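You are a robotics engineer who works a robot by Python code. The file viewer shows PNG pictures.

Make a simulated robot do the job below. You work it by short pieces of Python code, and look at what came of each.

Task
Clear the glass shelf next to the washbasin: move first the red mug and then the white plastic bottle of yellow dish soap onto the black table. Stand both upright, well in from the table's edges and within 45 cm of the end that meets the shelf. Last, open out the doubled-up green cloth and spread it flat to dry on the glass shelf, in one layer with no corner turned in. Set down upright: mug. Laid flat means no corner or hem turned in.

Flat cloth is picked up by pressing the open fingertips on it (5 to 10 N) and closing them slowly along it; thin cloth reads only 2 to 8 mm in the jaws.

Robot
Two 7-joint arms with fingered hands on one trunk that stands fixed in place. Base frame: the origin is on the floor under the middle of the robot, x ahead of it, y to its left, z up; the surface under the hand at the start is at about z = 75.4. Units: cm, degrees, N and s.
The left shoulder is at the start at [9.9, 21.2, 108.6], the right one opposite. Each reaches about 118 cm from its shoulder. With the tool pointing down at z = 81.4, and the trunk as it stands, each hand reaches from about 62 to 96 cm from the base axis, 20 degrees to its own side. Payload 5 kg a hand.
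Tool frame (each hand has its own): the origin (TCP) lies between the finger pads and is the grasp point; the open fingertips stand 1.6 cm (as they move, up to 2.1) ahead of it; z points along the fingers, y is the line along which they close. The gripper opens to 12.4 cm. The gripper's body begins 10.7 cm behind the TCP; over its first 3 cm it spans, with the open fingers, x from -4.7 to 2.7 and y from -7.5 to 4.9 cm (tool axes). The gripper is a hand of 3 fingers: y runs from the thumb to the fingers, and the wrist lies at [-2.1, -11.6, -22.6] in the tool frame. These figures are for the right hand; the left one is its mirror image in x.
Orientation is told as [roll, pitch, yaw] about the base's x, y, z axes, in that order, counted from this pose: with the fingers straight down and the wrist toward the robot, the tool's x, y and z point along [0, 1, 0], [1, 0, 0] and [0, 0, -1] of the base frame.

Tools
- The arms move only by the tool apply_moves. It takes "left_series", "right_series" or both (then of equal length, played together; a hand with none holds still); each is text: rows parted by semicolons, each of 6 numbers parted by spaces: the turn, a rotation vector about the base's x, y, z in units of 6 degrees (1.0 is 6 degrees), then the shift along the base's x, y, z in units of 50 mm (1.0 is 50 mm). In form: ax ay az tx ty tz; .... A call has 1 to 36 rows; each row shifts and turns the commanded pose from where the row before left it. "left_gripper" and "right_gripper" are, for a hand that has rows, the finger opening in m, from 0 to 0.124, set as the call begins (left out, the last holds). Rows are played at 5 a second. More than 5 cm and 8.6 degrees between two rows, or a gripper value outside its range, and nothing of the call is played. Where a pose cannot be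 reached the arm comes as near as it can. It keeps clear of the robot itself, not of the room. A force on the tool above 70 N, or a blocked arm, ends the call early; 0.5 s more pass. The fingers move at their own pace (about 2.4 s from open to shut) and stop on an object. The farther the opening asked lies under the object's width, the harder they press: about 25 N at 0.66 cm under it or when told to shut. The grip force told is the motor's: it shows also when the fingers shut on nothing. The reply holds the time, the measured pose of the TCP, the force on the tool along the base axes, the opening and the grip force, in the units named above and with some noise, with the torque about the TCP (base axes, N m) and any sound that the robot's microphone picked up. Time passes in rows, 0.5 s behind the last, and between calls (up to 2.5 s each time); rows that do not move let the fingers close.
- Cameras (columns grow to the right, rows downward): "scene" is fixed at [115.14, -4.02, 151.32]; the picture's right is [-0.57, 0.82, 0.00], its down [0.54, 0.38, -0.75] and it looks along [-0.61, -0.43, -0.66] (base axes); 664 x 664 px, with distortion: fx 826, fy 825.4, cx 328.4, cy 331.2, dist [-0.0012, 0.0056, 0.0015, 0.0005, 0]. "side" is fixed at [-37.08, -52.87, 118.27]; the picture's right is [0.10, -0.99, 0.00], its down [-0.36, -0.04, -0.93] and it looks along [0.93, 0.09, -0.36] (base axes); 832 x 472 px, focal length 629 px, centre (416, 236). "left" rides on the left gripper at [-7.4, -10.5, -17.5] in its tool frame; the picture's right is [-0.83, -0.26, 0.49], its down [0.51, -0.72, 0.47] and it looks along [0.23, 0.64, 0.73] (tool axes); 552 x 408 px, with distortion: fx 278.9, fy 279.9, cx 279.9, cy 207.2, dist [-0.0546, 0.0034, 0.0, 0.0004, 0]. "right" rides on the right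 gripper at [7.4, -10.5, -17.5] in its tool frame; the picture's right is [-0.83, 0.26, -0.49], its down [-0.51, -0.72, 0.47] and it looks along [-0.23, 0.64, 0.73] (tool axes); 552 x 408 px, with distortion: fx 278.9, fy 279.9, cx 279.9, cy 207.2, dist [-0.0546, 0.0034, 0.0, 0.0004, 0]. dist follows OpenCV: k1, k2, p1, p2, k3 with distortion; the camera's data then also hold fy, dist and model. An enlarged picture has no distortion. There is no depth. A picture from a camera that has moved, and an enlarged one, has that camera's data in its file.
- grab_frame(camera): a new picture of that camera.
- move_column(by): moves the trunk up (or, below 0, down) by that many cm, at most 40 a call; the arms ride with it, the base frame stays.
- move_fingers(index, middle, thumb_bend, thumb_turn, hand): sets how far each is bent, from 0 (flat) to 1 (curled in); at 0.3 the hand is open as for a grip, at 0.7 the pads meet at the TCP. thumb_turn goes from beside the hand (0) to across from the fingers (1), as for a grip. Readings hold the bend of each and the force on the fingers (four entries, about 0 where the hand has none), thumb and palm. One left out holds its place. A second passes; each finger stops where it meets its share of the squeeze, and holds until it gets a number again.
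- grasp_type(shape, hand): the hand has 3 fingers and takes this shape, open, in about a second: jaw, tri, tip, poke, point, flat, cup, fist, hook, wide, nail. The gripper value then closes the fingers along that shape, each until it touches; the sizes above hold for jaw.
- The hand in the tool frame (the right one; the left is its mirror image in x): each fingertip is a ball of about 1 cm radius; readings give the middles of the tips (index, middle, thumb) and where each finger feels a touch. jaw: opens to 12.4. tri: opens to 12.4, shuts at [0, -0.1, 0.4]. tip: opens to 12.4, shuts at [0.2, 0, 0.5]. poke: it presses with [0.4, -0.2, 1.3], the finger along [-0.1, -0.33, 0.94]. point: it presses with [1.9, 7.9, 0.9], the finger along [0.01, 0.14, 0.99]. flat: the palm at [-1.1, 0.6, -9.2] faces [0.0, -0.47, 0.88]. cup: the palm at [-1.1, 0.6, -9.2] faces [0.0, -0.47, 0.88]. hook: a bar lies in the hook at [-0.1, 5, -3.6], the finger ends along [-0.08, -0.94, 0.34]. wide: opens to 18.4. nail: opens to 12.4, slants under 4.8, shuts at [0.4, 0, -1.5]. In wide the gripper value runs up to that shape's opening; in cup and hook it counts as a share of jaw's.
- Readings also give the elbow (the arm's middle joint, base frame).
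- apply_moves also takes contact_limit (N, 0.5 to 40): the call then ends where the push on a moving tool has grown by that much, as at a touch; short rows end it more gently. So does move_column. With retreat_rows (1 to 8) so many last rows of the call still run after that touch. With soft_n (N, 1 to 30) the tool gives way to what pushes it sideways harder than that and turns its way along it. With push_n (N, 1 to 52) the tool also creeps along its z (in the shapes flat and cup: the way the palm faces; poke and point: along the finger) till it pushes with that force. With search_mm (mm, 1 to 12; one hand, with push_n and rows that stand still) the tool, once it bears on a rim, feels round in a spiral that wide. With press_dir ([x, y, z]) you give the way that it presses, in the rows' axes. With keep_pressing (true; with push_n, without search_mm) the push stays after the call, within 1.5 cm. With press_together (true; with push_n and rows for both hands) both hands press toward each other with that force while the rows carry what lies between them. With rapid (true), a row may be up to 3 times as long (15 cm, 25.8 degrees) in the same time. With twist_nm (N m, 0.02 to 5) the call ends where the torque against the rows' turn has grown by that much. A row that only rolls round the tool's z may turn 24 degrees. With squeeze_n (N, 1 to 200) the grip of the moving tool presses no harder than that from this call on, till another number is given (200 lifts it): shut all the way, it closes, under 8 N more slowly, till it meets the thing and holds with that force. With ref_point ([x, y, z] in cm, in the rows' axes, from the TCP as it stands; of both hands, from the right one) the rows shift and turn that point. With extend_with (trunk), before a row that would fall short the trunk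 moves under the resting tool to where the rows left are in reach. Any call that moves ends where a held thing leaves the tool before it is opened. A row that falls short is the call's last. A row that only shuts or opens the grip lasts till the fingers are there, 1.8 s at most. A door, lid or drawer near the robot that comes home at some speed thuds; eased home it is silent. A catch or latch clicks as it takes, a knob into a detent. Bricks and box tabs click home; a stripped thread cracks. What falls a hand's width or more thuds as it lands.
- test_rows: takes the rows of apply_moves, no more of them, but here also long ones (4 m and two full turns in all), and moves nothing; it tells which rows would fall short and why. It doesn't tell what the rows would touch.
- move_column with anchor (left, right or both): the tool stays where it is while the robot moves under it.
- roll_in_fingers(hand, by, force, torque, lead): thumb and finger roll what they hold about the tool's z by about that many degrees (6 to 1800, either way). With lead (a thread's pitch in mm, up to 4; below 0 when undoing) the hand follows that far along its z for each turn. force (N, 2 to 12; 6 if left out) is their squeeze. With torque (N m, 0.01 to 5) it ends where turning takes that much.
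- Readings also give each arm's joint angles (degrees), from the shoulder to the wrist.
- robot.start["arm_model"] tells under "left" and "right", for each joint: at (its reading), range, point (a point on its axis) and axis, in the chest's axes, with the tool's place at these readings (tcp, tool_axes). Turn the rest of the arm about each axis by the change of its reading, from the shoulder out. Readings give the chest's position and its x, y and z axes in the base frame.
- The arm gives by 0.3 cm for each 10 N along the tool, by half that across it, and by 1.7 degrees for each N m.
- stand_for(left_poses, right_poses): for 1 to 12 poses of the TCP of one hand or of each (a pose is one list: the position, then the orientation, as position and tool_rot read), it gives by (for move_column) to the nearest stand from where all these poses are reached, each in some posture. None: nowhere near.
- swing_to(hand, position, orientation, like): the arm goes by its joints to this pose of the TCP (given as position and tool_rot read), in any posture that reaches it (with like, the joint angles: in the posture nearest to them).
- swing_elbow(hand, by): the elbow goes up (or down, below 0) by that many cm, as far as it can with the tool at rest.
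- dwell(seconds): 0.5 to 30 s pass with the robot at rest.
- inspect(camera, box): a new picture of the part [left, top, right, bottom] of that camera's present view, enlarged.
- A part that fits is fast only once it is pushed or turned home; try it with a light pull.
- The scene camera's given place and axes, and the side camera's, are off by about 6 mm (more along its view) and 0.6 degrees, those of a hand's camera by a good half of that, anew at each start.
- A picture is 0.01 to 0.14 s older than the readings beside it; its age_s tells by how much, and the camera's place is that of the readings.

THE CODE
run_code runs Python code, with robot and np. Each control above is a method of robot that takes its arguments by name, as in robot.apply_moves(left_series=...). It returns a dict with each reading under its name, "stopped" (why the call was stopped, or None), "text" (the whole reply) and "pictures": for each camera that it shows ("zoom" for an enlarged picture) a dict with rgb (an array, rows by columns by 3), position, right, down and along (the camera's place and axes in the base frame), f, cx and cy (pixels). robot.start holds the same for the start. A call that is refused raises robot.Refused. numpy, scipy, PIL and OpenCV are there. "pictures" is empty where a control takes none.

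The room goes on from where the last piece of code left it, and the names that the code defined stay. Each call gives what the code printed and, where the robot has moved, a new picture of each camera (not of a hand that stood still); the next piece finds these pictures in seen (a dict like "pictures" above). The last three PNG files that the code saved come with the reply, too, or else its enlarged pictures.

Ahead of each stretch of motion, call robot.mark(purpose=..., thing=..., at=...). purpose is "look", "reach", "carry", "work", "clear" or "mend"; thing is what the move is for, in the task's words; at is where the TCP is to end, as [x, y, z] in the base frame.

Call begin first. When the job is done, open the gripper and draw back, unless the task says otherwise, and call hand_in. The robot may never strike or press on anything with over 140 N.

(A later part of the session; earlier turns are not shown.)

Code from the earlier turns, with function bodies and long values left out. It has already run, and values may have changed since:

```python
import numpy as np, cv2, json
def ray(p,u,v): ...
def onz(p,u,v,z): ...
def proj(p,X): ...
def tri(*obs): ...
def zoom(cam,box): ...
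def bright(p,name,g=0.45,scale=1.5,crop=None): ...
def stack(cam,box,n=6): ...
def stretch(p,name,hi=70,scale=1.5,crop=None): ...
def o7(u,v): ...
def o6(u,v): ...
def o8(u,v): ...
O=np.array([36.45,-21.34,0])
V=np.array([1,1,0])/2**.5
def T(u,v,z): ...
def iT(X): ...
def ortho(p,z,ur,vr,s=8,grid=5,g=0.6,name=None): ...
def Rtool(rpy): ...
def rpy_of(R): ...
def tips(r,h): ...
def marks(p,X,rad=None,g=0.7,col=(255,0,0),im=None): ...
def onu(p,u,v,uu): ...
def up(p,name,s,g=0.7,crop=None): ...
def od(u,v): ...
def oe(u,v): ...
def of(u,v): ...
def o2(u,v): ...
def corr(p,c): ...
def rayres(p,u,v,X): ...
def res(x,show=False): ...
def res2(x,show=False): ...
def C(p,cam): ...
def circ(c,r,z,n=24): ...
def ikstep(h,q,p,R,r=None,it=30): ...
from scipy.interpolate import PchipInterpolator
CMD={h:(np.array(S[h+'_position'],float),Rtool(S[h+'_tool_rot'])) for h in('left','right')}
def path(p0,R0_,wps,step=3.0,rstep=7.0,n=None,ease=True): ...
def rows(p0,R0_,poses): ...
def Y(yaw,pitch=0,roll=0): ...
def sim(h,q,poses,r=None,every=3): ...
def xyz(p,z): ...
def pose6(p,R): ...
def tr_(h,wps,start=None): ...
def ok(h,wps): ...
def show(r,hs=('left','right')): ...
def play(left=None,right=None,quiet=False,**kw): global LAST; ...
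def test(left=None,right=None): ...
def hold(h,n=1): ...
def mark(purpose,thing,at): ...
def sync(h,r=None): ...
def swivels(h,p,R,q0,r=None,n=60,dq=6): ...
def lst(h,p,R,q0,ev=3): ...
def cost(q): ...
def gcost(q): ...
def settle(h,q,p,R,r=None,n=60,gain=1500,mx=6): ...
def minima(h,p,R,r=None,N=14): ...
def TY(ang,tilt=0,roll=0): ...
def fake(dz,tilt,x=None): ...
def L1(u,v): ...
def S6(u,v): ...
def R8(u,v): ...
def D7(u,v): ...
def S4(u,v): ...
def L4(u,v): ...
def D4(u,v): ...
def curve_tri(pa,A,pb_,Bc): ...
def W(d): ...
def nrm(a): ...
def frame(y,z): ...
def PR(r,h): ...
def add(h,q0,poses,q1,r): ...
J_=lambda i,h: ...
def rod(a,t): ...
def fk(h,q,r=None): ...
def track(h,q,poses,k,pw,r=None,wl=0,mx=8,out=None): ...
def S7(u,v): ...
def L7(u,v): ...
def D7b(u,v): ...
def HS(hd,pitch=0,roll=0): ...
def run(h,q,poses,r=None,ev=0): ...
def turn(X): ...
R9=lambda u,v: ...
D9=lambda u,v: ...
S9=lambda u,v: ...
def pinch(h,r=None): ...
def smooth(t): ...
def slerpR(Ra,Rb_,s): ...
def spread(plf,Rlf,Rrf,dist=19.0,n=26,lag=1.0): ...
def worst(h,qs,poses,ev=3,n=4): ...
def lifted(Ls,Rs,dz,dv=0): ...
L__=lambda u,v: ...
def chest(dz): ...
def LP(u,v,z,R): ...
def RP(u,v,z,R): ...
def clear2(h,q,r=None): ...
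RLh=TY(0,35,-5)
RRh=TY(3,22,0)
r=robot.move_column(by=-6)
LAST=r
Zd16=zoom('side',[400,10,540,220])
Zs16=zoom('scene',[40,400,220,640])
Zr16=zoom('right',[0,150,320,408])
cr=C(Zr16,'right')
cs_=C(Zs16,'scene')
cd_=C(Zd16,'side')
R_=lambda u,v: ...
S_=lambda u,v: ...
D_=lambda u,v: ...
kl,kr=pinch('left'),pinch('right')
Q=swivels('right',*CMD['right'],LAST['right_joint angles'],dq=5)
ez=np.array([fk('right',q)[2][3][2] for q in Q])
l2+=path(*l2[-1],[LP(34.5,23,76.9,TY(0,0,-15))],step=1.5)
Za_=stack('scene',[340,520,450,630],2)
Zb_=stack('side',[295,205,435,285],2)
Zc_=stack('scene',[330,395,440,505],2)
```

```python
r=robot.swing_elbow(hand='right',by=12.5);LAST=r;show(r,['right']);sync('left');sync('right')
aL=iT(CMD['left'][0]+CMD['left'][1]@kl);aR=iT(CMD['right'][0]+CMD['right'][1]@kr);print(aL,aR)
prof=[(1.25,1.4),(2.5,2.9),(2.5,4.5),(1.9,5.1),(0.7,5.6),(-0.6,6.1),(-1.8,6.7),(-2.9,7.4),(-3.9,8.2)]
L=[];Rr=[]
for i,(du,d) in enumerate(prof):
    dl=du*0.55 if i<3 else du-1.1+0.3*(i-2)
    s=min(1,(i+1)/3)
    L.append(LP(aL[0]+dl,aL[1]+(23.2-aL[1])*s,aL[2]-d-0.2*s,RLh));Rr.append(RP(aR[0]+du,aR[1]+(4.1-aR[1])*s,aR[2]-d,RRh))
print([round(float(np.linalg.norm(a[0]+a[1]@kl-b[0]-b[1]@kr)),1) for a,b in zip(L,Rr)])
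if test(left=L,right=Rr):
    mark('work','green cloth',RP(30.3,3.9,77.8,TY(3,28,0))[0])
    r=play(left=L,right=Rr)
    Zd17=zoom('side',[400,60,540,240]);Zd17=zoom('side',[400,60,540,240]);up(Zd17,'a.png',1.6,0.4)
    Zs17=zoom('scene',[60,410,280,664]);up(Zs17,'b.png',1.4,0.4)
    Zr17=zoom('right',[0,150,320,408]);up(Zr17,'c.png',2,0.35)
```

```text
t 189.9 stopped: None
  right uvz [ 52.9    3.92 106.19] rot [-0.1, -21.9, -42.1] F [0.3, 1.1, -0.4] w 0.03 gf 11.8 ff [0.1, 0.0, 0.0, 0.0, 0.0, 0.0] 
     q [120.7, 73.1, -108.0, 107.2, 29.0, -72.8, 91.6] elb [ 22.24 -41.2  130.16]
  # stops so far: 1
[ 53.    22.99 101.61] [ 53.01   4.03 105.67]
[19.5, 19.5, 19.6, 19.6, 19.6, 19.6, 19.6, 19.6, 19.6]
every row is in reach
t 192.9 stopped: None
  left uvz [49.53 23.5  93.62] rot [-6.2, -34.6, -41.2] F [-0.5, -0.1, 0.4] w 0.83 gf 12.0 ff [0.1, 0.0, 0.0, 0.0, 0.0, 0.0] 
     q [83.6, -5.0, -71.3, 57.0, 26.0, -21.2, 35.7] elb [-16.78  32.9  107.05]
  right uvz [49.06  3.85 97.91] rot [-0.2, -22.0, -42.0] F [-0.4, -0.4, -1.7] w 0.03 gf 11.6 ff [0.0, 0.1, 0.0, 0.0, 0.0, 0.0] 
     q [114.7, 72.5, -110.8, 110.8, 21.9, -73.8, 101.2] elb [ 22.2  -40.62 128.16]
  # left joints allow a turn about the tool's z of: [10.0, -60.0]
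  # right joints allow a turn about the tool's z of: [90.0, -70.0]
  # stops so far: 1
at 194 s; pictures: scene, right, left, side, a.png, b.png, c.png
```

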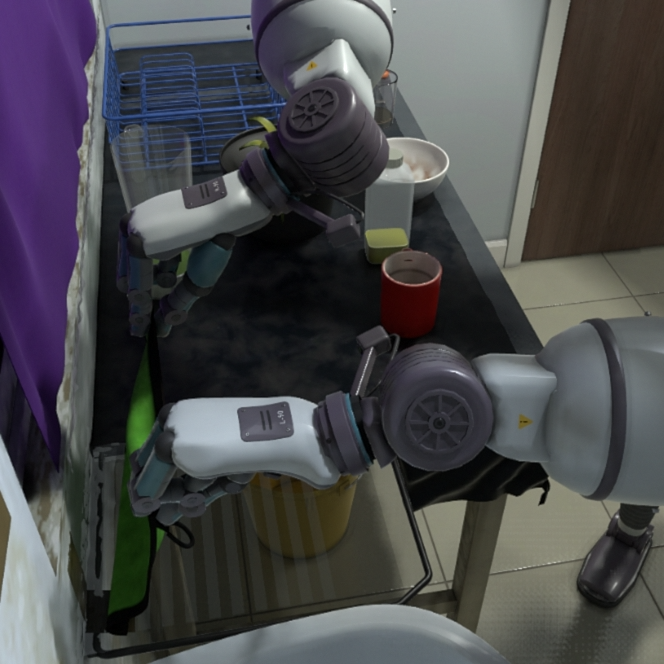

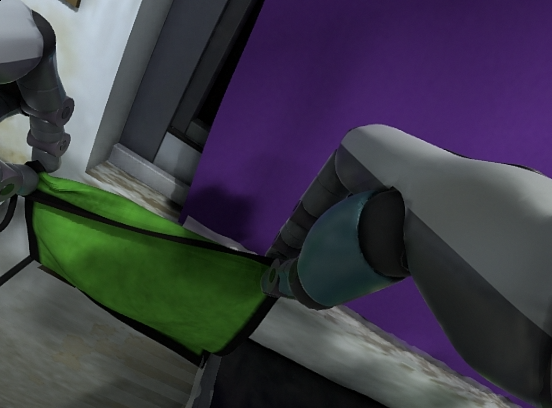

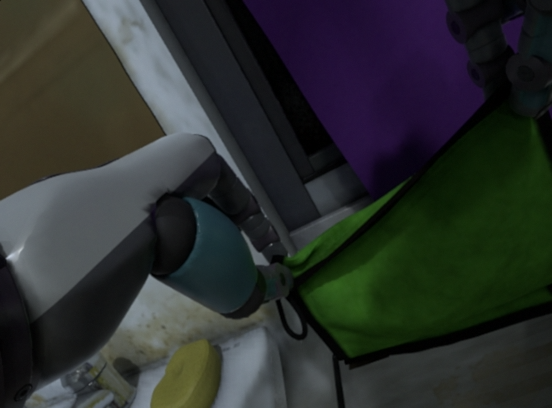

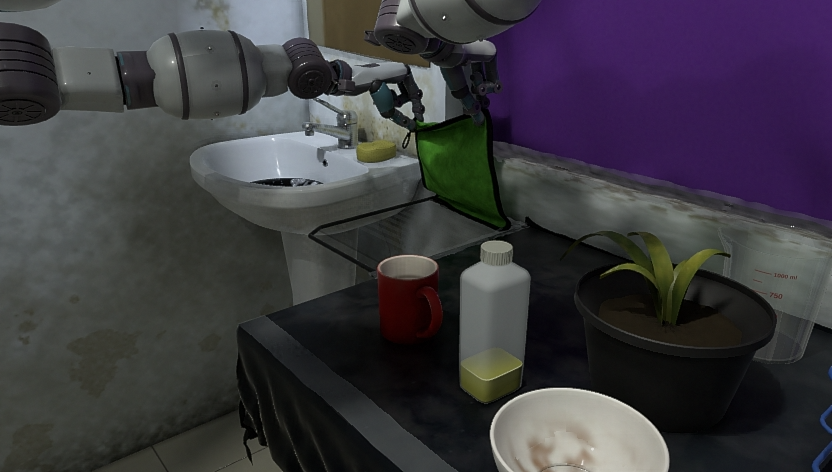

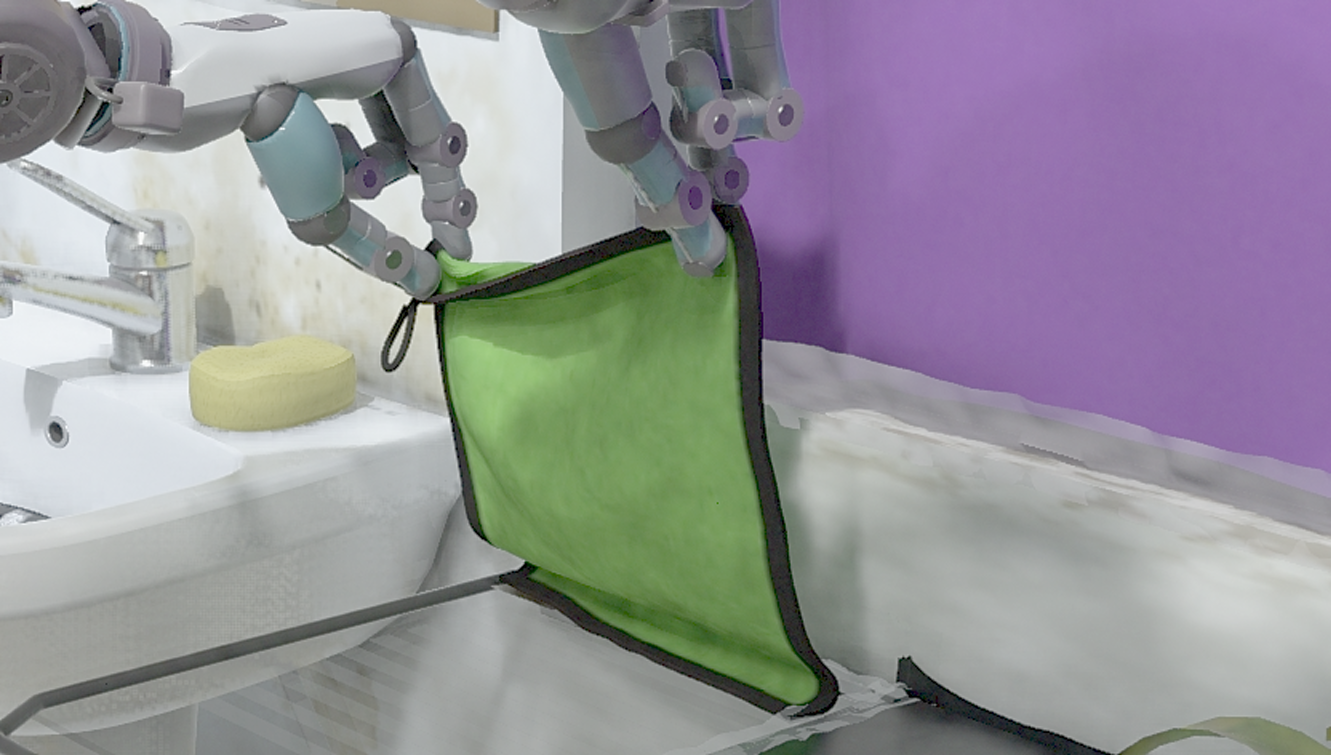

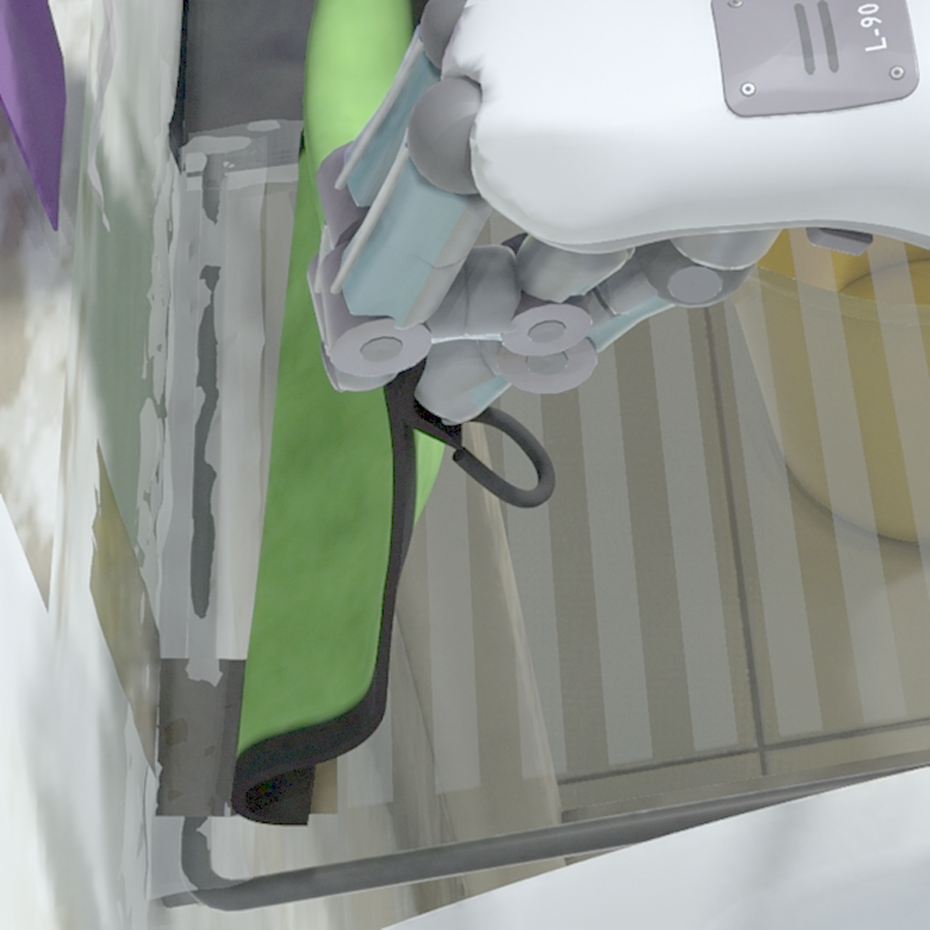

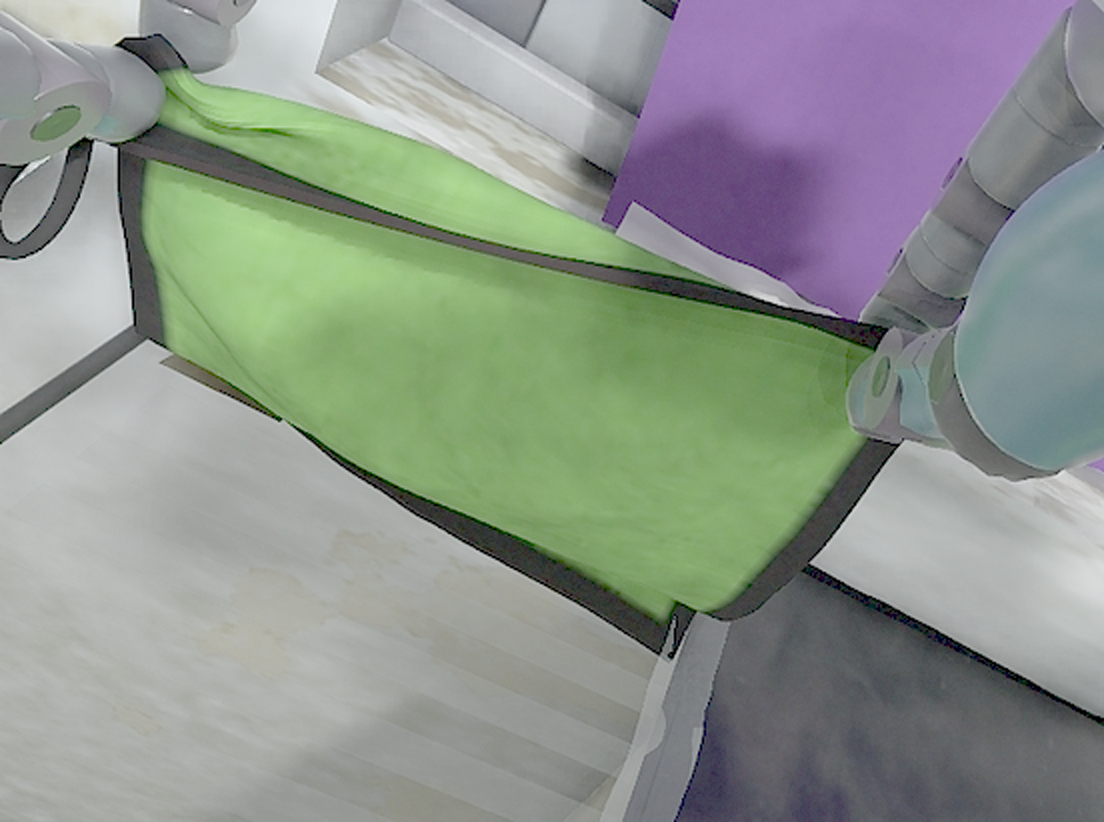

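```python
cd_=C(Zd17,'side');cs_=C(Zs17,'scene');cr=C(Zr17,'right')
def onv(p,u,v,vv):
    o,d=ray(p,u,v); return o+d*(vv-(o-O)@V)/(d@V)
print('BD');print(np.array([iT(onv(cd_,a/1.6,b/1.6,1.3)) for a,b in[(742,208),(760,270),(763,380),(778,480),(792,580),(810,640),(836,680),(832,705),(810,716),(790,714)]]))
print('D',iT(onz(cr,668/2,659/2,75.85)),iT(onz(cd_,790/1.6,714/1.6,75.85)))
print('AC');print(np.array([iT(onv(cs_,a/1.4,b/1.4,24.4)) for a,b in[(412,420),(410,520),(394,620),(383,720),(340,757),(280,775),(238,792),(245,820),(306,824)]]))
print('C',iT(onz(cs_,306/1.4,824/1.4,75.85)),iT(onz(cd_,500/1.6,580/1.6,75.85)))
def strip(hands,Lc,ell,mu,tilt,n=13,x0=None,dt=0.001,damp=1.2,lag=0.12):
    """2D heavy strip; hands: (u,z) at 5 per second"""
    h=Lc/n;g=981.;B=g*ell**3;k=4e5;hands=np.array(hands,float)
    x=np.stack([np.full(n+1,hands[0,0]),hands[0,1]-h*np.arange(n+1)],1) if x0 is None else x0.copy()
    v=np.zeros_like(x);t_=np.array([np.sin(np.radians(tilt)),-np.cos(np.radians(tilt))]);hp=hands[0].copy();out=[];dt=0.0005
    m=np.ones(n+1);m[-1]=.5;spr=int(0.2/dt)
    for s in range((len(hands)-1)*spr):
        i,f=divmod(s,spr);tg=hands[i]+(hands[i+1]-hands[i])*f/spr;hp+=(tg-hp)*dt/lag
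        x[0]=hp;xx=np.vstack([hp-t_*h,x]);d=np.diff(xx,axis=0);l=np.hypot(d[:,0],d[:,1]);e=d/l[:,None]
        th=np.arctan2(e[:-1,0]*e[1:,1]-e[:-1,1]*e[1:,0],(e[:-1]*e[1:]).sum(1));M=B*th/h**2
        vv=np.vstack([v[:1],v]);nrm_=np.stack([-e[:,1],e[:,0]],1);dv=np.diff(vv,axis=0);om=(dv*nrm_).sum(1)/l
        M=M+0.004*B/h**2*np.diff(om)
        tq=np.zeros(n+1);tq[1:]-=M;tq[:-1]+=M
        fs=nrm_*(tq/l)[:,None]-e*(k*(l-h)+60*(dv*e).sum(1))[:,None]
        Fo=np.zeros((n+2,2));Fo[1:]+=fs;Fo[:-1]-=fs;a=Fo[1:]/m[:,None];a[:,1]-=g
        v+=dt*(a-damp*v);v[0]=0
        c=(x[:,1]+dt*v[:,1]<75.85);dvn=np.where(c,(75.85-x[:,1])/dt-v[:,1],0);v[:,1]+=dvn
        v[:,0]-=np.sign(v[:,0])*np.minimum(np.abs(v[:,0]),mu*dvn);x+=dt*v
        if f==spr-1: out.append(x.copy())
    return out
import time;t0=time.time()
H0=[(53.0,105.67)]*2+[(53+du,105.67-d) for du,d in prof];H0+=[H0[-1]]*6
for ell in(1.5,2,2.6):
  for mu in(0.4,0.9):
    x0=np.stack([53-2.0*np.linspace(0,1,14)**2,105.67-25.7*np.linspace(0,1,14)],1)
    o=strip(H0,25.7,ell,mu,22);print(ell,mu,np.round(o[-1][-6:],1).tolist())
print(time.time()-t0)
```

```text
BD
[[47.97  1.3  99.06]
 [49.17  1.3  96.36]
 [49.62  1.3  91.64]
 [50.81  1.3  87.06]
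 [51.99  1.3  82.29]
 [53.34  1.3  79.19]
 [55.21  1.3  76.85]
 [55.03  1.3  75.68]
 [53.6   1.3  75.49]
 [52.27  1.3  75.91]]
D [52.09  1.33 75.85] [52.39  1.41 75.85]
AC
[[49.82 24.4  92.77]
 [50.4  24.4  88.88]
 [51.35 24.4  84.81]
 [52.25 24.4  80.39]
 [53.56 24.4  78.99]
 [55.15 24.4  78.6 ]
 [56.31 24.4  78.12]
 [56.37 24.4  76.7 ]
 [54.9  24.4  76.  ]]
C [54.93 24.31 75.85] [54.94 24.58 75.85]
1.5 0.4 [[49.6, 81.5], [49.8, 79.6], [50.2, 77.6], [51.3, 75.9], [53.3, 75.8], [55.2, 75.8]]
1.5 0.9 [[49.8, 81.5], [50.1, 79.6], [50.6, 77.6], [51.8, 76.1], [53.8, 75.8], [55.8, 75.8]]
2 0.4 [[49.3, 81.5], [49.3, 79.5], [49.6, 77.6], [50.8, 76.0], [52.8, 75.8], [54.8, 75.8]]
2 0.9 [[49.3, 81.5], [49.4, 79.5], [49.8, 77.6], [51.1, 76.1], [53.1, 75.8], [55.1, 75.8]]
2.6 0.4 [[47.9, 81.6], [48.0, 79.6], [48.5, 77.7], [49.9, 76.2], [51.8, 75.8], [53.8, 75.8]]
2.6 0.9 [[48.6, 81.5], [48.6, 79.6], [49.1, 77.6], [50.5, 76.2], [52.4, 75.8], [54.4, 75.8]]
6.926049470901489
at 194 s; pictures: none, as the robot has not moved
```

```python
def resamp(P,n):
    P=np.array(P,float);t=np.r_[0,np.cumsum(np.linalg.norm(np.diff(P,axis=0),axis=1))]
    f=PchipInterpolator(t,P)(np.linspace(0,t[-1],400));s=np.r_[0,np.cumsum(np.linalg.norm(np.diff(f,axis=0),axis=1))]
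    return np.stack([np.interp(np.linspace(0,s[-1],n+1),s,f[:,k]) for k in(0,1)],1),s[-1]
xR,LR=resamp([(49.15,97.4),(49.6,91.6),(50.8,87.1),(52,82.3),(53.3,79.2),(55.0,77.0),(54.8,76.0),(53.6,75.85),(52.2,75.85)],16)
xL,LL=resamp([(49.7,93.4),(50.4,88.9),(51.35,84.8),(52.25,80.4),(53.56,79.0),(55.15,78.5),(56.2,77.9),(56.2,76.5),(54.9,75.85)],14)
print(LR,LL)
def trial(x0,Lc,n,tilt,Hs,end):
    o=[]
    for ell,mu in((1.8,0.5),(1.8,1.0),(2.6,0.5),(2.6,1.0)):
        H=[tuple(x0[0])]*2+list(Hs)+[Hs[-1]]*2
        X=strip(H,Lc,ell,mu,tilt,n=n,x0=x0,damp=2.5);x=X[-1]
        o.append('edge %.1f %s'%(x[-1,0],'ok' if x[-1,0]>=x[:,0].max()-0.05 else 'CURL'))
    return o
def seg(P,st=0.8):
    out=[]
    for a,b in zip(P[:-1],P[1:]):
        n=max(1,int(np.ceil(np.linalg.norm(np.subtract(b,a))/st)));out+=[tuple(np.add(a,np.subtract(b,a)*(i+1)/n)) for i in range(n)]
    return out
for off,sl in((3,0.8),(4,1.2),(5,1.5),(5,2.2),(6.5,2.8),(3,0.4)):
    top=(52.2-off,75.85+LR-sl);Hs=seg([xR[0],top,(top[0]-3,top[1]-2.7)])
    print('R',off,sl,np.round(top,1),trial(xR,LR,16,22,Hs,0))
for off,sl in((5,1.2),(5,1.8),(6,2.2),(7,3)):
    top=(54.9-off,75.85+LL-sl);Hs=seg([xL[0],top,(top[0]-3,top[1]-2.7)])
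    print('L',off,sl,np.round(top,1),trial(xL,LL,14,25,Hs,0))
```

```text
25.28603466694481 21.06689970729165
R 3 0.8 [ 49.2 100.3] ['edge 52.3 CURL', 'edge 51.1 ok', 'edge 52.2 CURL', 'edge 52.5 CURL']
R 4 1.2 [48.2 99.9] ['edge 50.4 ok', 'edge 50.8 ok', 'edge 50.7 ok', 'edge 50.5 ok']
R 5 1.5 [47.2 99.6] ['edge 49.7 ok', 'edge 50.5 ok', 'edge 49.9 ok', 'edge 50.2 ok']
R 5 2.2 [47.2 98.9] ['edge 50.9 ok', 'edge 51.2 ok', 'edge 50.9 ok', 'edge 50.7 ok']
R 6.5 2.8 [45.7 98.3] ['edge 50.2 ok', 'edge 50.8 ok', 'edge 50.0 ok', 'edge 50.2 ok']
R 3 0.4 [ 49.2 100.7] ['edge 50.6 ok', 'edge 51.4 ok', 'edge 52.2 CURL', 'edge 51.1 ok']
L 5 1.2 [49.9 95.7] ['edge 52.1 ok', 'edge 52.6 ok', 'edge 52.6 ok', 'edge 52.9 ok']
L 5 1.8 [49.9 95.1] ['edge 52.6 ok', 'edge 53.0 ok', 'edge 53.0 ok', 'edge 53.0 ok']
L 6 2.2 [48.9 94.7] ['edge 52.3 ok', 'edge 52.8 ok', 'edge 52.1 ok', 'edge 52.4 ok']
L 7 3 [47.9 93.9] ['edge 52.6 ok', 'edge 53.2 ok', 'edge 52.3 ok', 'edge 52.6 ok']
at 194 s; pictures: none, as the robot has not moved
```

```python
def stripB(hands,Lc,ell,mu,gx,lag,damp,tilt=15,n=13,pre=1.6):
    hands=np.array(hands,float);Bn=len(hands);h=Lc/n;g=981.;B=(g*ell**3)[:,None];k=3e5;dt=0.0006
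    s_=np.arange(n+1)/n
    x=hands[:,:1]+np.stack([(gx[:,None]*Lc*s_),np.broadcast_to(-Lc*s_,(Bn,n+1))],-1);v=np.zeros_like(x)
    t_=np.array([np.sin(np.radians(tilt)),-np.cos(np.radians(tilt))]);hp=hands[:,0].copy();h1=hp.copy();m=np.ones(n+1);m[-1]=.5;spr=int(0.2/dt);npre=int(pre/dt)
    for s in range(-npre,(hands.shape[1]-1)*spr):
        if s>=0:
            i,f=divmod(s,spr);tg=hands[:,i]+(hands[:,i+1]-hands[:,i])*f/spr;h1+=(tg-h1)*dt/lag[:,None];hp+=(h1-hp)*dt/lag[:,None]
        dm=(damp if s>=0 else damp*0+7)[:,None,None]
        x[:,0]=hp;xx=np.concatenate([(hp-t_*h)[:,None],x],1);d=np.diff(xx,axis=1);l=np.hypot(d[...,0],d[...,1]);e=d/l[...,None]
        th=np.arctan2(e[:,:-1,0]*e[:,1:,1]-e[:,:-1,1]*e[:,1:,0],(e[:,:-1]*e[:,1:]).sum(-1))
        dv=np.diff(np.concatenate([v[:,:1],v],1),axis=1);nr=np.stack([-e[...,1],e[...,0]],-1);om=(dv*nr).sum(-1)/l
        M=B/h**2*(th+0.004*np.diff(om,axis=1));tq=np.zeros((Bn,n+1));tq[:,1:]-=M;tq[:,:-1]+=M
        fs=nr*(tq/l)[...,None]-e*(k*(l-h)+60*(dv*e).sum(-1))[...,None]
        Fo=np.zeros((Bn,n+2,2));Fo[:,1:]+=fs;Fo[:,:-1]-=fs;a=Fo[:,1:]/m[:,None];a[...,1]-=g;a[...,0]+=g*gx[:,None]*(x[...,1]>76)
        v+=dt*(a-dm*v);v[:,0]=0
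        c=(x[...,1]+dt*v[...,1]<75.85);dvn=np.where(c,(75.85-x[...,1])/dt-v[...,1],0);v[...,1]+=dvn
        v[...,0]-=np.sign(v[...,0])*np.minimum(np.abs(v[...,0]),mu[:,None]*dvn)
        c=(x[...,0]+dt*v[...,0]>58.8);dvn=np.where(c,v[...,0]-(58.8-x[...,0])/dt,0);v[...,0]-=dvn;v[...,1]-=np.sign(v[...,1])*np.minimum(np.abs(v[...,1]),mu[:,None]*dvn)
        x+=dt*v
    return x
import itertools
VAR=list(itertools.product((1.8,2.8),(0.5,1.0),(-0.17,-0.09,-0.02),(0.05,0.1)))
def evalp(plans,Lc=25.5):
    N=max(len(p) for p in plans)+2;H=np.array([list(p)+[p[-1]]*(N-len(p)) for p in plans for _ in VAR]);Vv=np.array(VAR*len(plans))
    x=stripB(H,Lc,Vv[:,0],Vv[:,1],Vv[:,2],Vv[:,3],np.full(len(H),1.5))
    ok_=(x[:,-1,0]>=x[:,:,0].max(1)-0.05).reshape(len(plans),-1);ed=x[:,-1,0].reshape(len(plans),-1)
    return ok_,ed
z0=75.85+25.5
old=[(53.0,z0+4.1)]+[(53+du,z0+4.1-d) for du,d in prof]
plans=[old];names_=['old']
for us,ue,nr_,gap,wait in itertools.product((47,49.5),(55.3,),(2,3),(1.5,2.5),(0,1,2)):
    p=[(us,z0+gap)]+[(us+(ue-us)*(i+1)/nr_,z0+gap) for i in range(nr_)]
    if wait==2: p+=[(ue,z0+gap*0.6)]
    if wait>=1: p+=[(ue-0.3,z0-0.3)]
    if wait==0: p[-1]=(ue,z0+gap*0.5);p+=[(ue-1.5,z0-1.5)]
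    last=p[-1];p+=[(last[0]-1.9*(i+1),last[1]-1.7*(i+1)) for i in range(4)]
    plans.append(p);names_.append((us,ue,nr_,gap,wait))
t0=time.time();ok_,ed=evalp(plans);print(time.time()-t0)
gxs=np.array(VAR)[:,2]
for nm,o,e in zip(names_,ok_,ed): print(nm,' | '.join('%d/8 %.1f-%.1f'%(o[gxs==g_].sum(),e[gxs==g_].min(),e[gxs==g_].max()) for g_ in(-0.17,-0.09,-0.02)))
```

```text
14.563891887664795
old 0/8 51.1-52.5 | 0/8 53.4-54.3 | 6/8 54.2-56.0
(47, 55.3, 2, 1.5, 0) 5/8 50.6-54.6 | 3/8 52.3-56.4 | 2/8 54.0-55.9
(47, 55.3, 2, 1.5, 1) 6/8 52.5-53.7 | 7/8 54.6-55.6 | 8/8 54.8-55.9
(47, 55.3, 2, 1.5, 2) 8/8 53.1-55.4 | 8/8 54.9-57.1 | 8/8 56.2-57.7
(47, 55.3, 2, 2.5, 0) 4/8 51.3-52.5 | 4/8 53.4-54.6 | 6/8 55.4-56.9
(47, 55.3, 2, 2.5, 1) 8/8 52.9-53.9 | 8/8 54.5-55.6 | 8/8 54.8-57.1
(47, 55.3, 2, 2.5, 2) 8/8 52.9-54.8 | 8/8 54.8-56.7 | 8/8 56.1-57.4
(47, 55.3, 3, 1.5, 0) 5/8 51.4-54.8 | 4/8 53.2-54.6 | 4/8 55.3-56.2
(47, 55.3, 3, 1.5, 1) 6/8 50.8-53.5 | 6/8 53.4-55.6 | 8/8 55.8-56.7
(47, 55.3, 3, 1.5, 2) 8/8 51.4-51.9 | 8/8 54.0-54.8 | 8/8 55.9-56.5
(47, 55.3, 3, 2.5, 0) 5/8 51.9-55.3 | 4/8 53.8-54.9 | 4/8 55.5-56.7
(47, 55.3, 3, 2.5, 1) 8/8 52.2-52.8 | 8/8 54.1-54.9 | 8/8 56.1-57.4
(47, 55.3, 3, 2.5, 2) 8/8 50.7-50.9 | 8/8 53.3-53.9 | 8/8 55.3-55.8
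(49.5, 55.3, 2, 1.5, 0) 4/8 50.6-52.0 | 4/8 52.5-56.2 | 3/8 54.0-58.0
(49.5, 55.3, 2, 1.5, 1) 4/8 52.0-53.3 | 4/8 54.2-55.3 | 6/8 55.9-56.8
(49.5, 55.3, 2, 1.5, 2) 8/8 52.9-54.4 | 8/8 55.1-56.5 | 8/8 56.8-57.9
(49.5, 55.3, 2, 2.5, 0) 5/8 51.1-54.6 | 4/8 52.8-54.4 | 4/8 55.1-56.0
(49.5, 55.3, 2, 2.5, 1) 4/8 52.3-53.6 | 6/8 54.4-55.8 | 8/8 55.1-56.2
(49.5, 55.3, 2, 2.5, 2) 8/8 52.3-53.8 | 8/8 54.6-56.0 | 8/8 56.4-57.4
(49.5, 55.3, 3, 1.5, 0) 5/8 51.2-55.3 | 5/8 53.2-56.7 | 4/8 55.0-56.1
(49.5, 55.3, 3, 1.5, 1) 6/8 49.9-52.7 | 4/8 54.0-54.8 | 6/8 54.3-56.7
(49.5, 55.3, 3, 1.5, 2) 8/8 51.2-51.5 | 8/8 53.7-54.3 | 8/8 55.6-56.1
(49.5, 55.3, 3, 2.5, 0) 6/8 51.4-55.0 | 4/8 53.2-54.5 | 4/8 55.3-56.9
(49.5, 55.3, 3, 2.5, 1) 6/8 51.9-52.8 | 6/8 54.0-54.9 | 8/8 55.9-56.4
(49.5, 55.3, 3, 2.5, 2) 8/8 50.7-51.0 | 8/8 53.2-53.6 | 8/8 55.2-55.6
at 194 s; pictures: none, as the robot has not moved
```

```python
z0R,z0L=101.4,97.35;gap=2.3
L=path(*CMD['left'],[LP(46.6,23.3,z0L+gap,RLh)],n=9);Rr=path(*CMD['right'],[RP(47.0,4.2,z0R+gap,RRh)],n=9)
mark('mend','green cloth',Rr[-1][0])
r=play(left=L,right=Rr)
r=robot.dwell(seconds=2);LAST=r
Zd18=zoom('side',[380,40,540,240]);Zd18=zoom('side',[380,40,540,240]);up(Zd18,'a.png',1.6,0.4)
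Zs18=zoom('scene',[100,400,320,654]);up(Zs18,'b.png',1.4,0.4)
Zr18=zoom('right',[0,150,320,408]);up(Zr18,'c.png',2,0.35)
```

```text
t 196.6 stopped: None
  left uvz [ 46.22  23.43 100.04] rot [-6.2, -34.7, -41.6] F [-0.4, -0.7, -0.5] w 0.83 gf 12.5 ff [0.1, 0.0, 0.0, 0.0, 0.0, 0.0] 
     q [88.8, 1.6, -75.7, 69.7, 25.4, -27.6, 45.4] elb [-19.25  38.2  110.34]
  right uvz [ 46.98   4.07 104.13] rot [-0.1, -21.8, -42.1] F [0.5, 0.2, -1.3] w 0.03 gf 11.8 ff [0.0, 0.1, 0.0, 0.1, 0.0, 0.0] 
     q [119.2, 74.3, -108.4, 115.6, 26.3, -78.6, 96.6] elb [ 21.8  -41.95 129.85]
  # left joints allow a turn about the tool's z of: [20.0, -60.0]
  # right joints allow a turn about the tool's z of: [90.0, -250.0]
  # stops so far: 1
at 203 s; pictures: scene, right, left, side, a.png, b.png, c.png
```

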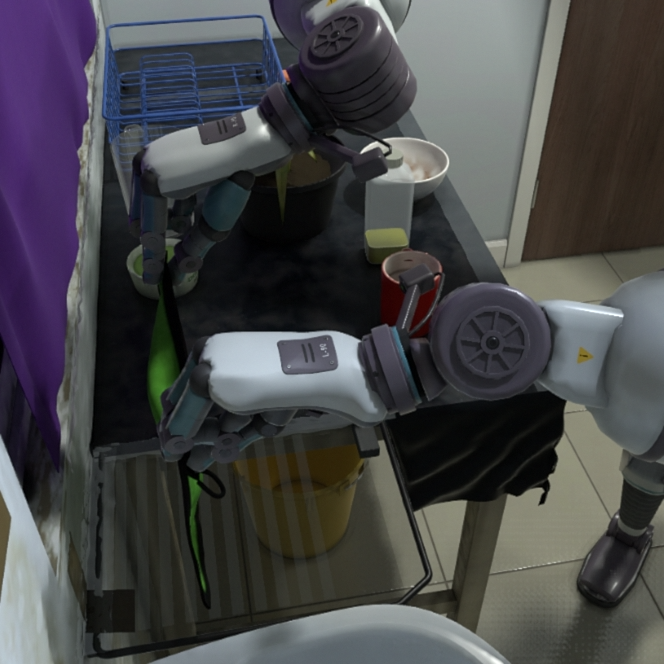

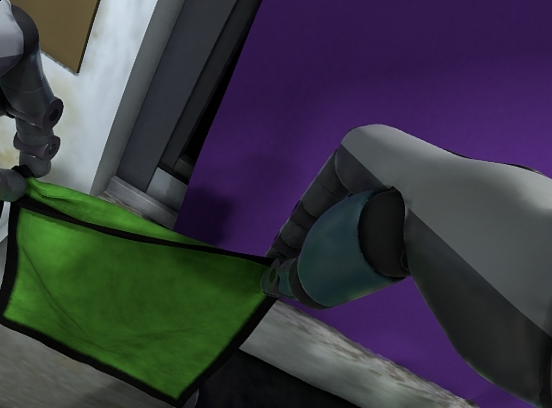

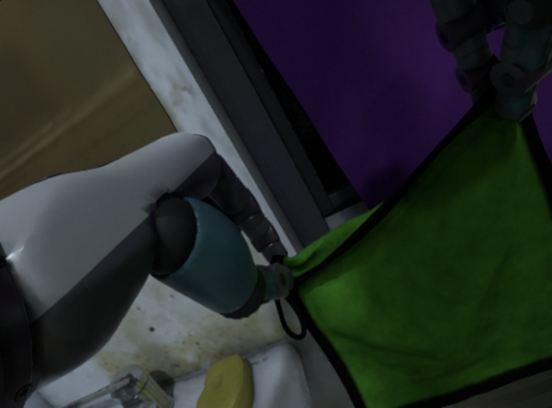

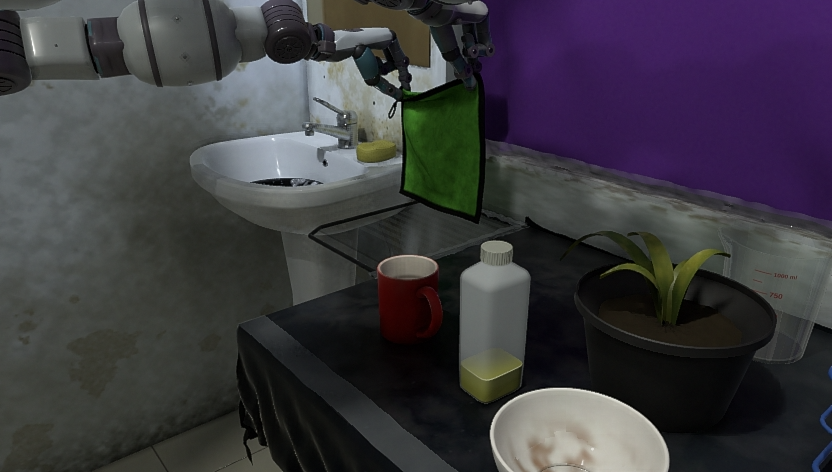

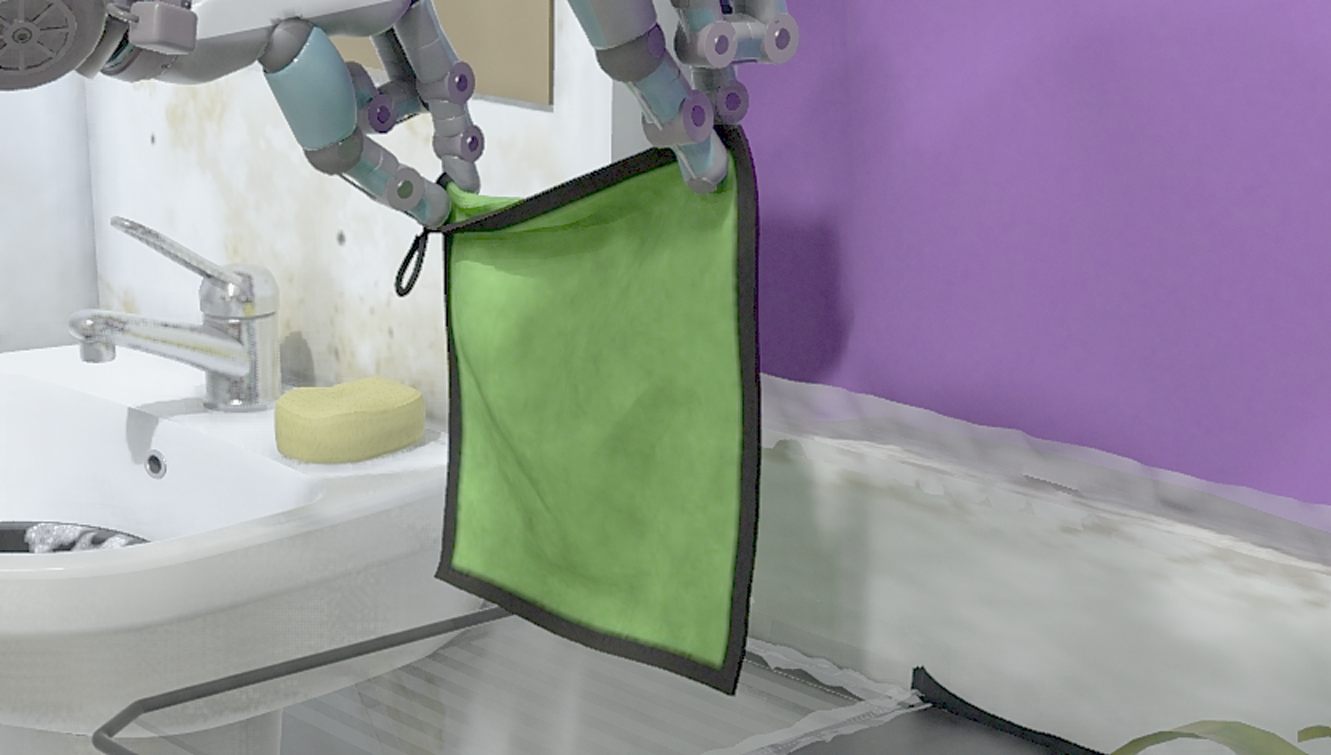

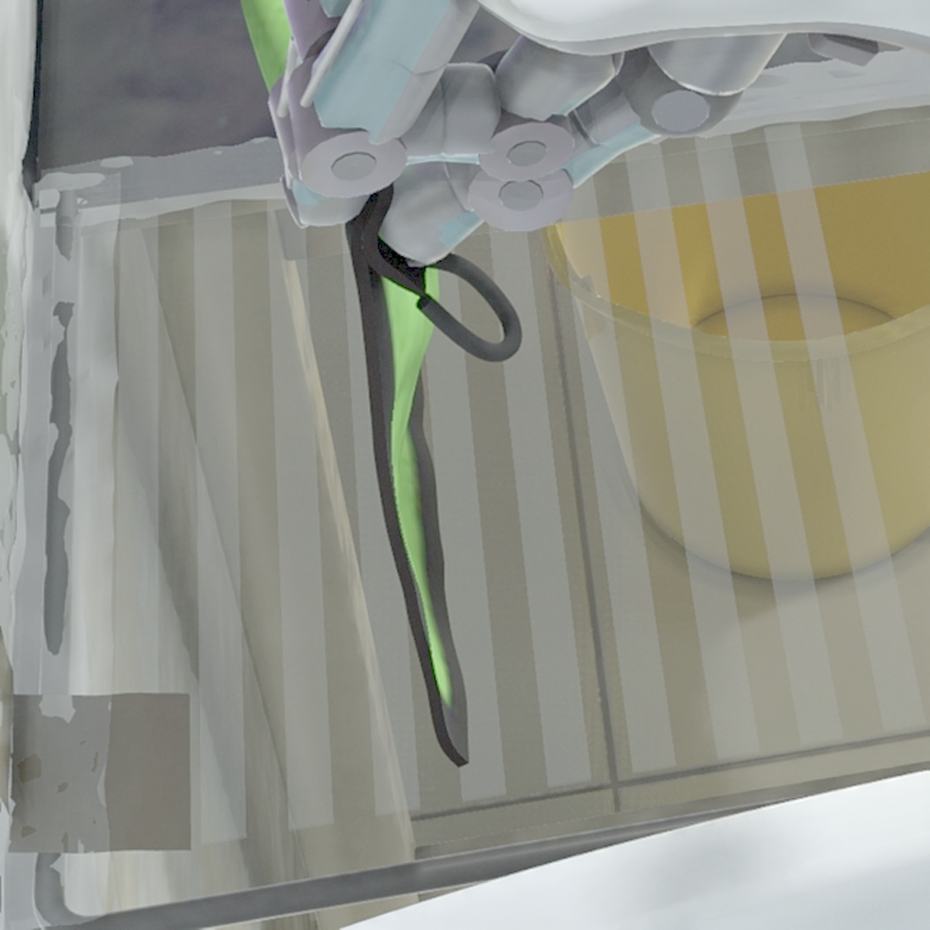

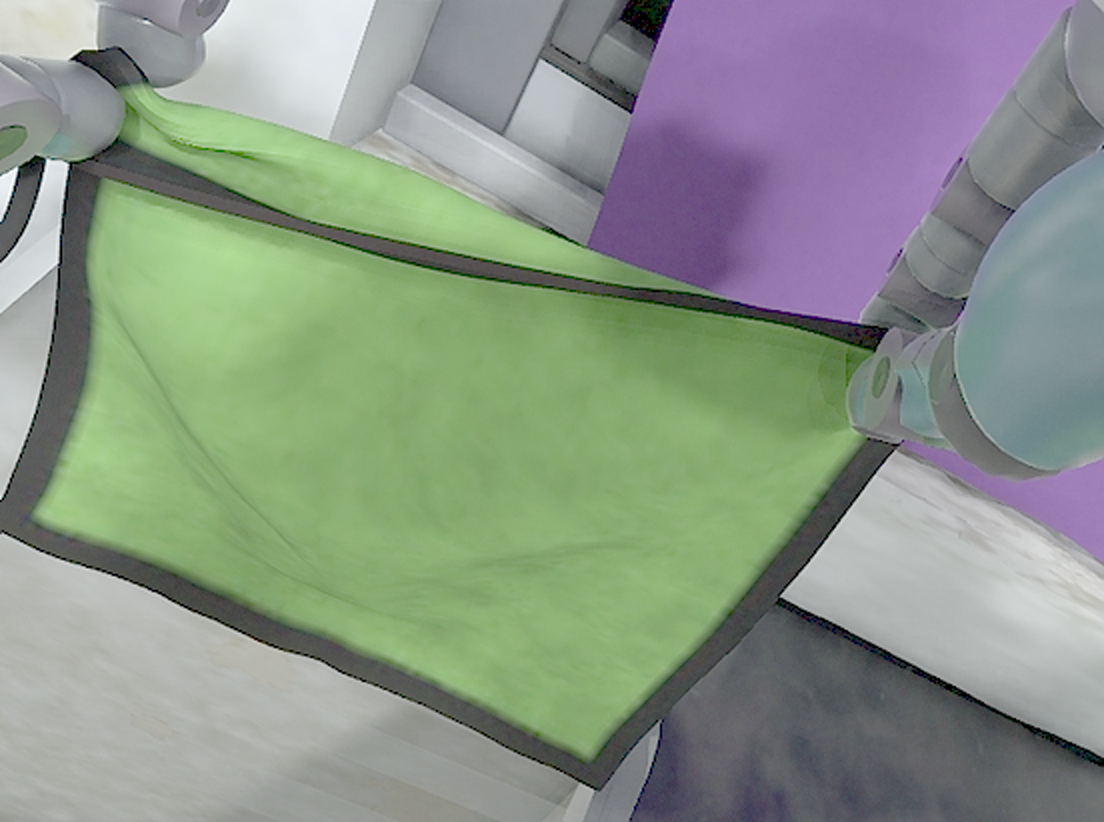

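```python
cr=C(Zr18,'right');cs_=C(Zs18,'scene');cd_=C(Zd18,'side')
R_=lambda u,v:(cr,u/2,v/2);S_=lambda u,v:(cs_,u/1.4,v/1.4);D_=lambda u,v:(cd_,u/1.6,v/1.6)
print('C',iT(tri(S_(465,765),D_(435,576))[0]),'D',iT(tri(R_(598,789),D_(735,695))[0]))
print('CD');curve_tri(D_,[(480,598),(530,622),(590,648),(660,672)],R_,[(0,530),(130,582),(260,645),(330,665),(450,722),(598,789)])
print('BD');curve_tri(D_,[(758,220),(760,350),(760,470),(753,570),(746,640),(735,695)],R_,[(900,447),(830,535),(770,608),(700,685),(650,735),(598,789)])
print('AC');curve_tri(D_,[(444,260),(448,350),(448,450),(443,530),(435,576)],S_,[(358,260),(375,380),(388,500),(412,620),(440,730),(462,765)])
```

```text
C [46.52 24.81 78.81] D [46.63  1.47 78.39]
CD
(480, 598) [46.67 21.08 78.43] [0.01, 0.01] [101. 571.]
(530, 622) [46.67 16.84 78.15] [0.01, 0.01] [219. 625.]
(590, 648) [47.07 12.49 77.77] [0.01, 0.01] [338. 669.]
(660, 672) [46.75  6.8  78.11] [0.0, 0.0] [475. 733.]
BD
(758, 220) [ 47.61   2.06 100.82] [0.13, 0.13] [900. 447.]
(760, 350) [47.66  1.57 95.07] [0.0, 0.0] [816. 552.]
(760, 470) [47.62  1.23 89.48] [0.0, 0.0] [743. 638.]
(753, 570) [47.36  1.2  84.64] [0.01, 0.01] [680. 705.]
(746, 640) [47.15  1.27 81.18] [0.0, 0.0] [639. 747.]
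(735, 695) [46.71  1.44 78.42] [0.0, 0.0] [602. 785.]
AC
(444, 260) [47.01 24.33 96.19] [0.01, 0.01] [370. 344.]
(448, 350) [47.22 24.38 91.37] [0.0, 0.0] [385. 474.]
(448, 450) [47.24 24.51 85.87] [0.01, 0.01] [410. 610.]
(443, 530) [47.05 24.77 81.35] [0.01, 0.01] [436. 716.]
(435, 576) [46.57 24.82 78.81] [0.08, 0.08] [462. 765.]
at 203 s; pictures: none, as the robot has not moved
```

```python
import inspect as _i
def stripC(hands,Lc,ell,mu,gx,lag,damp,curl,tilt=10,n=13,pre=1.4):
    hands=np.array(hands,float);Bn=len(hands);h=Lc/n;g=981.;B=(g*ell**3)[:,None];k=3e5;dt=0.0006
    s_=np.arange(n+1)/n;th0=np.zeros((Bn,n));th0[:,-3:]=-curl[:,None]*np.array([.2,.4,.4])
    x=hands[:,:1]+np.stack([(gx[:,None]*Lc*s_),np.broadcast_to(-Lc*s_,(Bn,n+1))],-1);v=np.zeros_like(x)
    t_=np.array([np.sin(np.radians(tilt)),-np.cos(np.radians(tilt))]);hp=hands[:,0].copy();h1=hp.copy();m=np.ones(n+1);m[-1]=.5;spr=int(0.2/dt);npre=int(pre/dt)
    for s in range(-npre,(hands.shape[1]-1)*spr):
        if s==0: xs=x.copy()
        if s>=0:
            i,f=divmod(s,spr);tg=hands[:,i]+(hands[:,i+1]-hands[:,i])*f/spr;h1+=(tg-h1)*dt/lag[:,None];hp+=(h1-hp)*dt/lag[:,None]
        dm=(damp if s>=0 else damp*0+7)[:,None,None]
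        x[:,0]=hp;xx=np.concatenate([(hp-t_*h)[:,None],x],1);d=np.diff(xx,axis=1);l=np.hypot(d[...,0],d[...,1]);e=d/l[...,None]
        th=np.arctan2(e[:,:-1,0]*e[:,1:,1]-e[:,:-1,1]*e[:,1:,0],(e[:,:-1]*e[:,1:]).sum(-1))-th0
        dv=np.diff(np.concatenate([v[:,:1],v],1),axis=1);nr=np.stack([-e[...,1],e[...,0]],-1);om=(dv*nr).sum(-1)/l
        M=B/h**2*(th+0.004*np.diff(om,axis=1));tq=np.zeros((Bn,n+1));tq[:,1:]-=M;tq[:,:-1]+=M
        fs=nr*(tq/l)[...,None]-e*(k*(l-h)+60*(dv*e).sum(-1))[...,None]
        Fo=np.zeros((Bn,n+2,2));Fo[:,1:]+=fs;Fo[:,:-1]-=fs;a=Fo[:,1:]/m[:,None];a[...,1]-=g;a[...,0]+=g*gx[:,None]*(x[...,1]>76)
        v+=dt*(a-dm*v);v[:,0]=0
        c=(x[...,1]+dt*v[...,1]<75.85);dvn=np.where(c,(75.85-x[...,1])/dt-v[...,1],0);v[...,1]+=dvn
        v[...,0]-=np.sign(v[...,0])*np.minimum(np.abs(v[...,0]),mu[:,None]*dvn)
        c=(x[...,0]+dt*v[...,0]>58.8);dvn=np.where(c,v[...,0]-(58.8-x[...,0])/dt,0);v[...,0]-=dvn;v[...,1]-=np.sign(v[...,1])*np.minimum(np.abs(v[...,1]),mu[:,None]*dvn)
        x+=dt*v
    return x,xs
VAR=list(itertools.product((1.8,2.8),(0.5,1.0),(-0.04,),(0.03,0.07,0.12),(0.25,0.5),(1.0,3.0)))
def evalc(plans,Lc=25.5):
    N=max(len(p) for p in plans)+2;H=np.array([list(p)+[p[-1]]*(N-len(p)) for p in plans for _ in VAR]);Vv=np.array(VAR*len(plans))
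    x,xs=stripC(H,Lc,Vv[:,0],Vv[:,1],Vv[:,2],Vv[:,3],Vv[:,5],Vv[:,4]);print(np.round(xs[0,:,0],1))
    return (x[:,-1,0]>=x[:,:,0].max(1)-0.05).reshape(len(plans),-1),x[:,-1,0].reshape(len(plans),-1)
plans=[];names_=[]
for ue,nr_,tail in itertools.product((54.0,55.4),(2,3),('a','b','c','d','e')):
    us=47;g0=2.3;p=[(us,z0+g0)]+[(us+(ue-us)*(i+1)/nr_,z0+g0) for i in range(nr_)]
    p+={'a':[(ue,z0+1.4),(ue-0.3,z0-0.3)],'b':[(ue-1,z0+1.2),(ue-3.2,z0-0.6)],'c':[(ue,z0+1.6),(ue-2.5,z0-0.3)],'d':[(ue-2,z0+0.3),(ue-4.5,z0-1.7)],'e':[(ue-1.5,z0+1.5),(ue-4,z0-1.0)]}[tail]
    last=p[-1];p+=[(last[0]-1.9*(i+1),last[1]-1.8*(i+1)) for i in range(3)]
    plans.append(p);names_.append((ue,nr_,tail))
ok_,ed=evalc(plans)
for nm,o,e in zip(names_,ok_,ed): print(nm,'%d/%d'%(o.sum(),len(o)),np.round(np.percentile(e,[0,20,50,80,100]),1))
```

```text
[47.  46.9 46.9 46.8 46.7 46.6 46.5 46.5 46.4 46.3 46.3 46.2 46.1 45.9]
(54.0, 2, 'a') 38/48 [53.8 54.2 54.7 55.3 56.2]
(54.0, 2, 'b') 48/48 [49.9 52.  52.7 53.4 54.4]
(54.0, 2, 'c') 48/48 [49.8 52.2 53.  53.7 54.4]
(54.0, 2, 'd') 48/48 [49.9 51.9 52.7 53.7 54.8]
(54.0, 2, 'e') 48/48 [49.2 51.3 52.2 52.9 53.8]
(54.0, 3, 'a') 21/48 [51.5 52.8 53.3 53.8 54.4]
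(54.0, 3, 'b') 45/48 [51.2 51.7 52.4 52.8 53.7]
(54.0, 3, 'c') 44/48 [51.1 51.7 52.3 52.7 53.4]
(54.0, 3, 'd') 46/48 [51.4 52.2 52.9 53.7 54.7]
(54.0, 3, 'e') 46/48 [50.5 51.2 52.1 52.5 53.3]
(55.4, 2, 'a') 44/48 [54.5 55.6 56.  56.6 57.4]
(55.4, 2, 'b') 48/48 [50.6 52.8 54.  54.9 55.9]
(55.4, 2, 'c') 48/48 [51.  53.2 54.3 55.2 56.1]
(55.4, 2, 'd') 48/48 [50.4 52.7 53.9 55.  56.3]
(55.4, 2, 'e') 48/48 [50.  52.1 53.5 54.4 55.3]
(55.4, 3, 'a') 22/48 [53.6 54.3 54.8 55.4 56.1]
(55.4, 3, 'b') 46/48 [52.5 53.2 53.9 54.3 55.3]
(55.4, 3, 'c') 46/48 [52.3 53.1 53.6 54.2 54.9]
(55.4, 3, 'd') 48/48 [52.4 53.6 54.3 55.2 56.5]
(55.4, 3, 'e') 48/48 [51.8 52.7 53.5 54.  54.7]
at 203 s; pictures: none, as the robot has not moved
```

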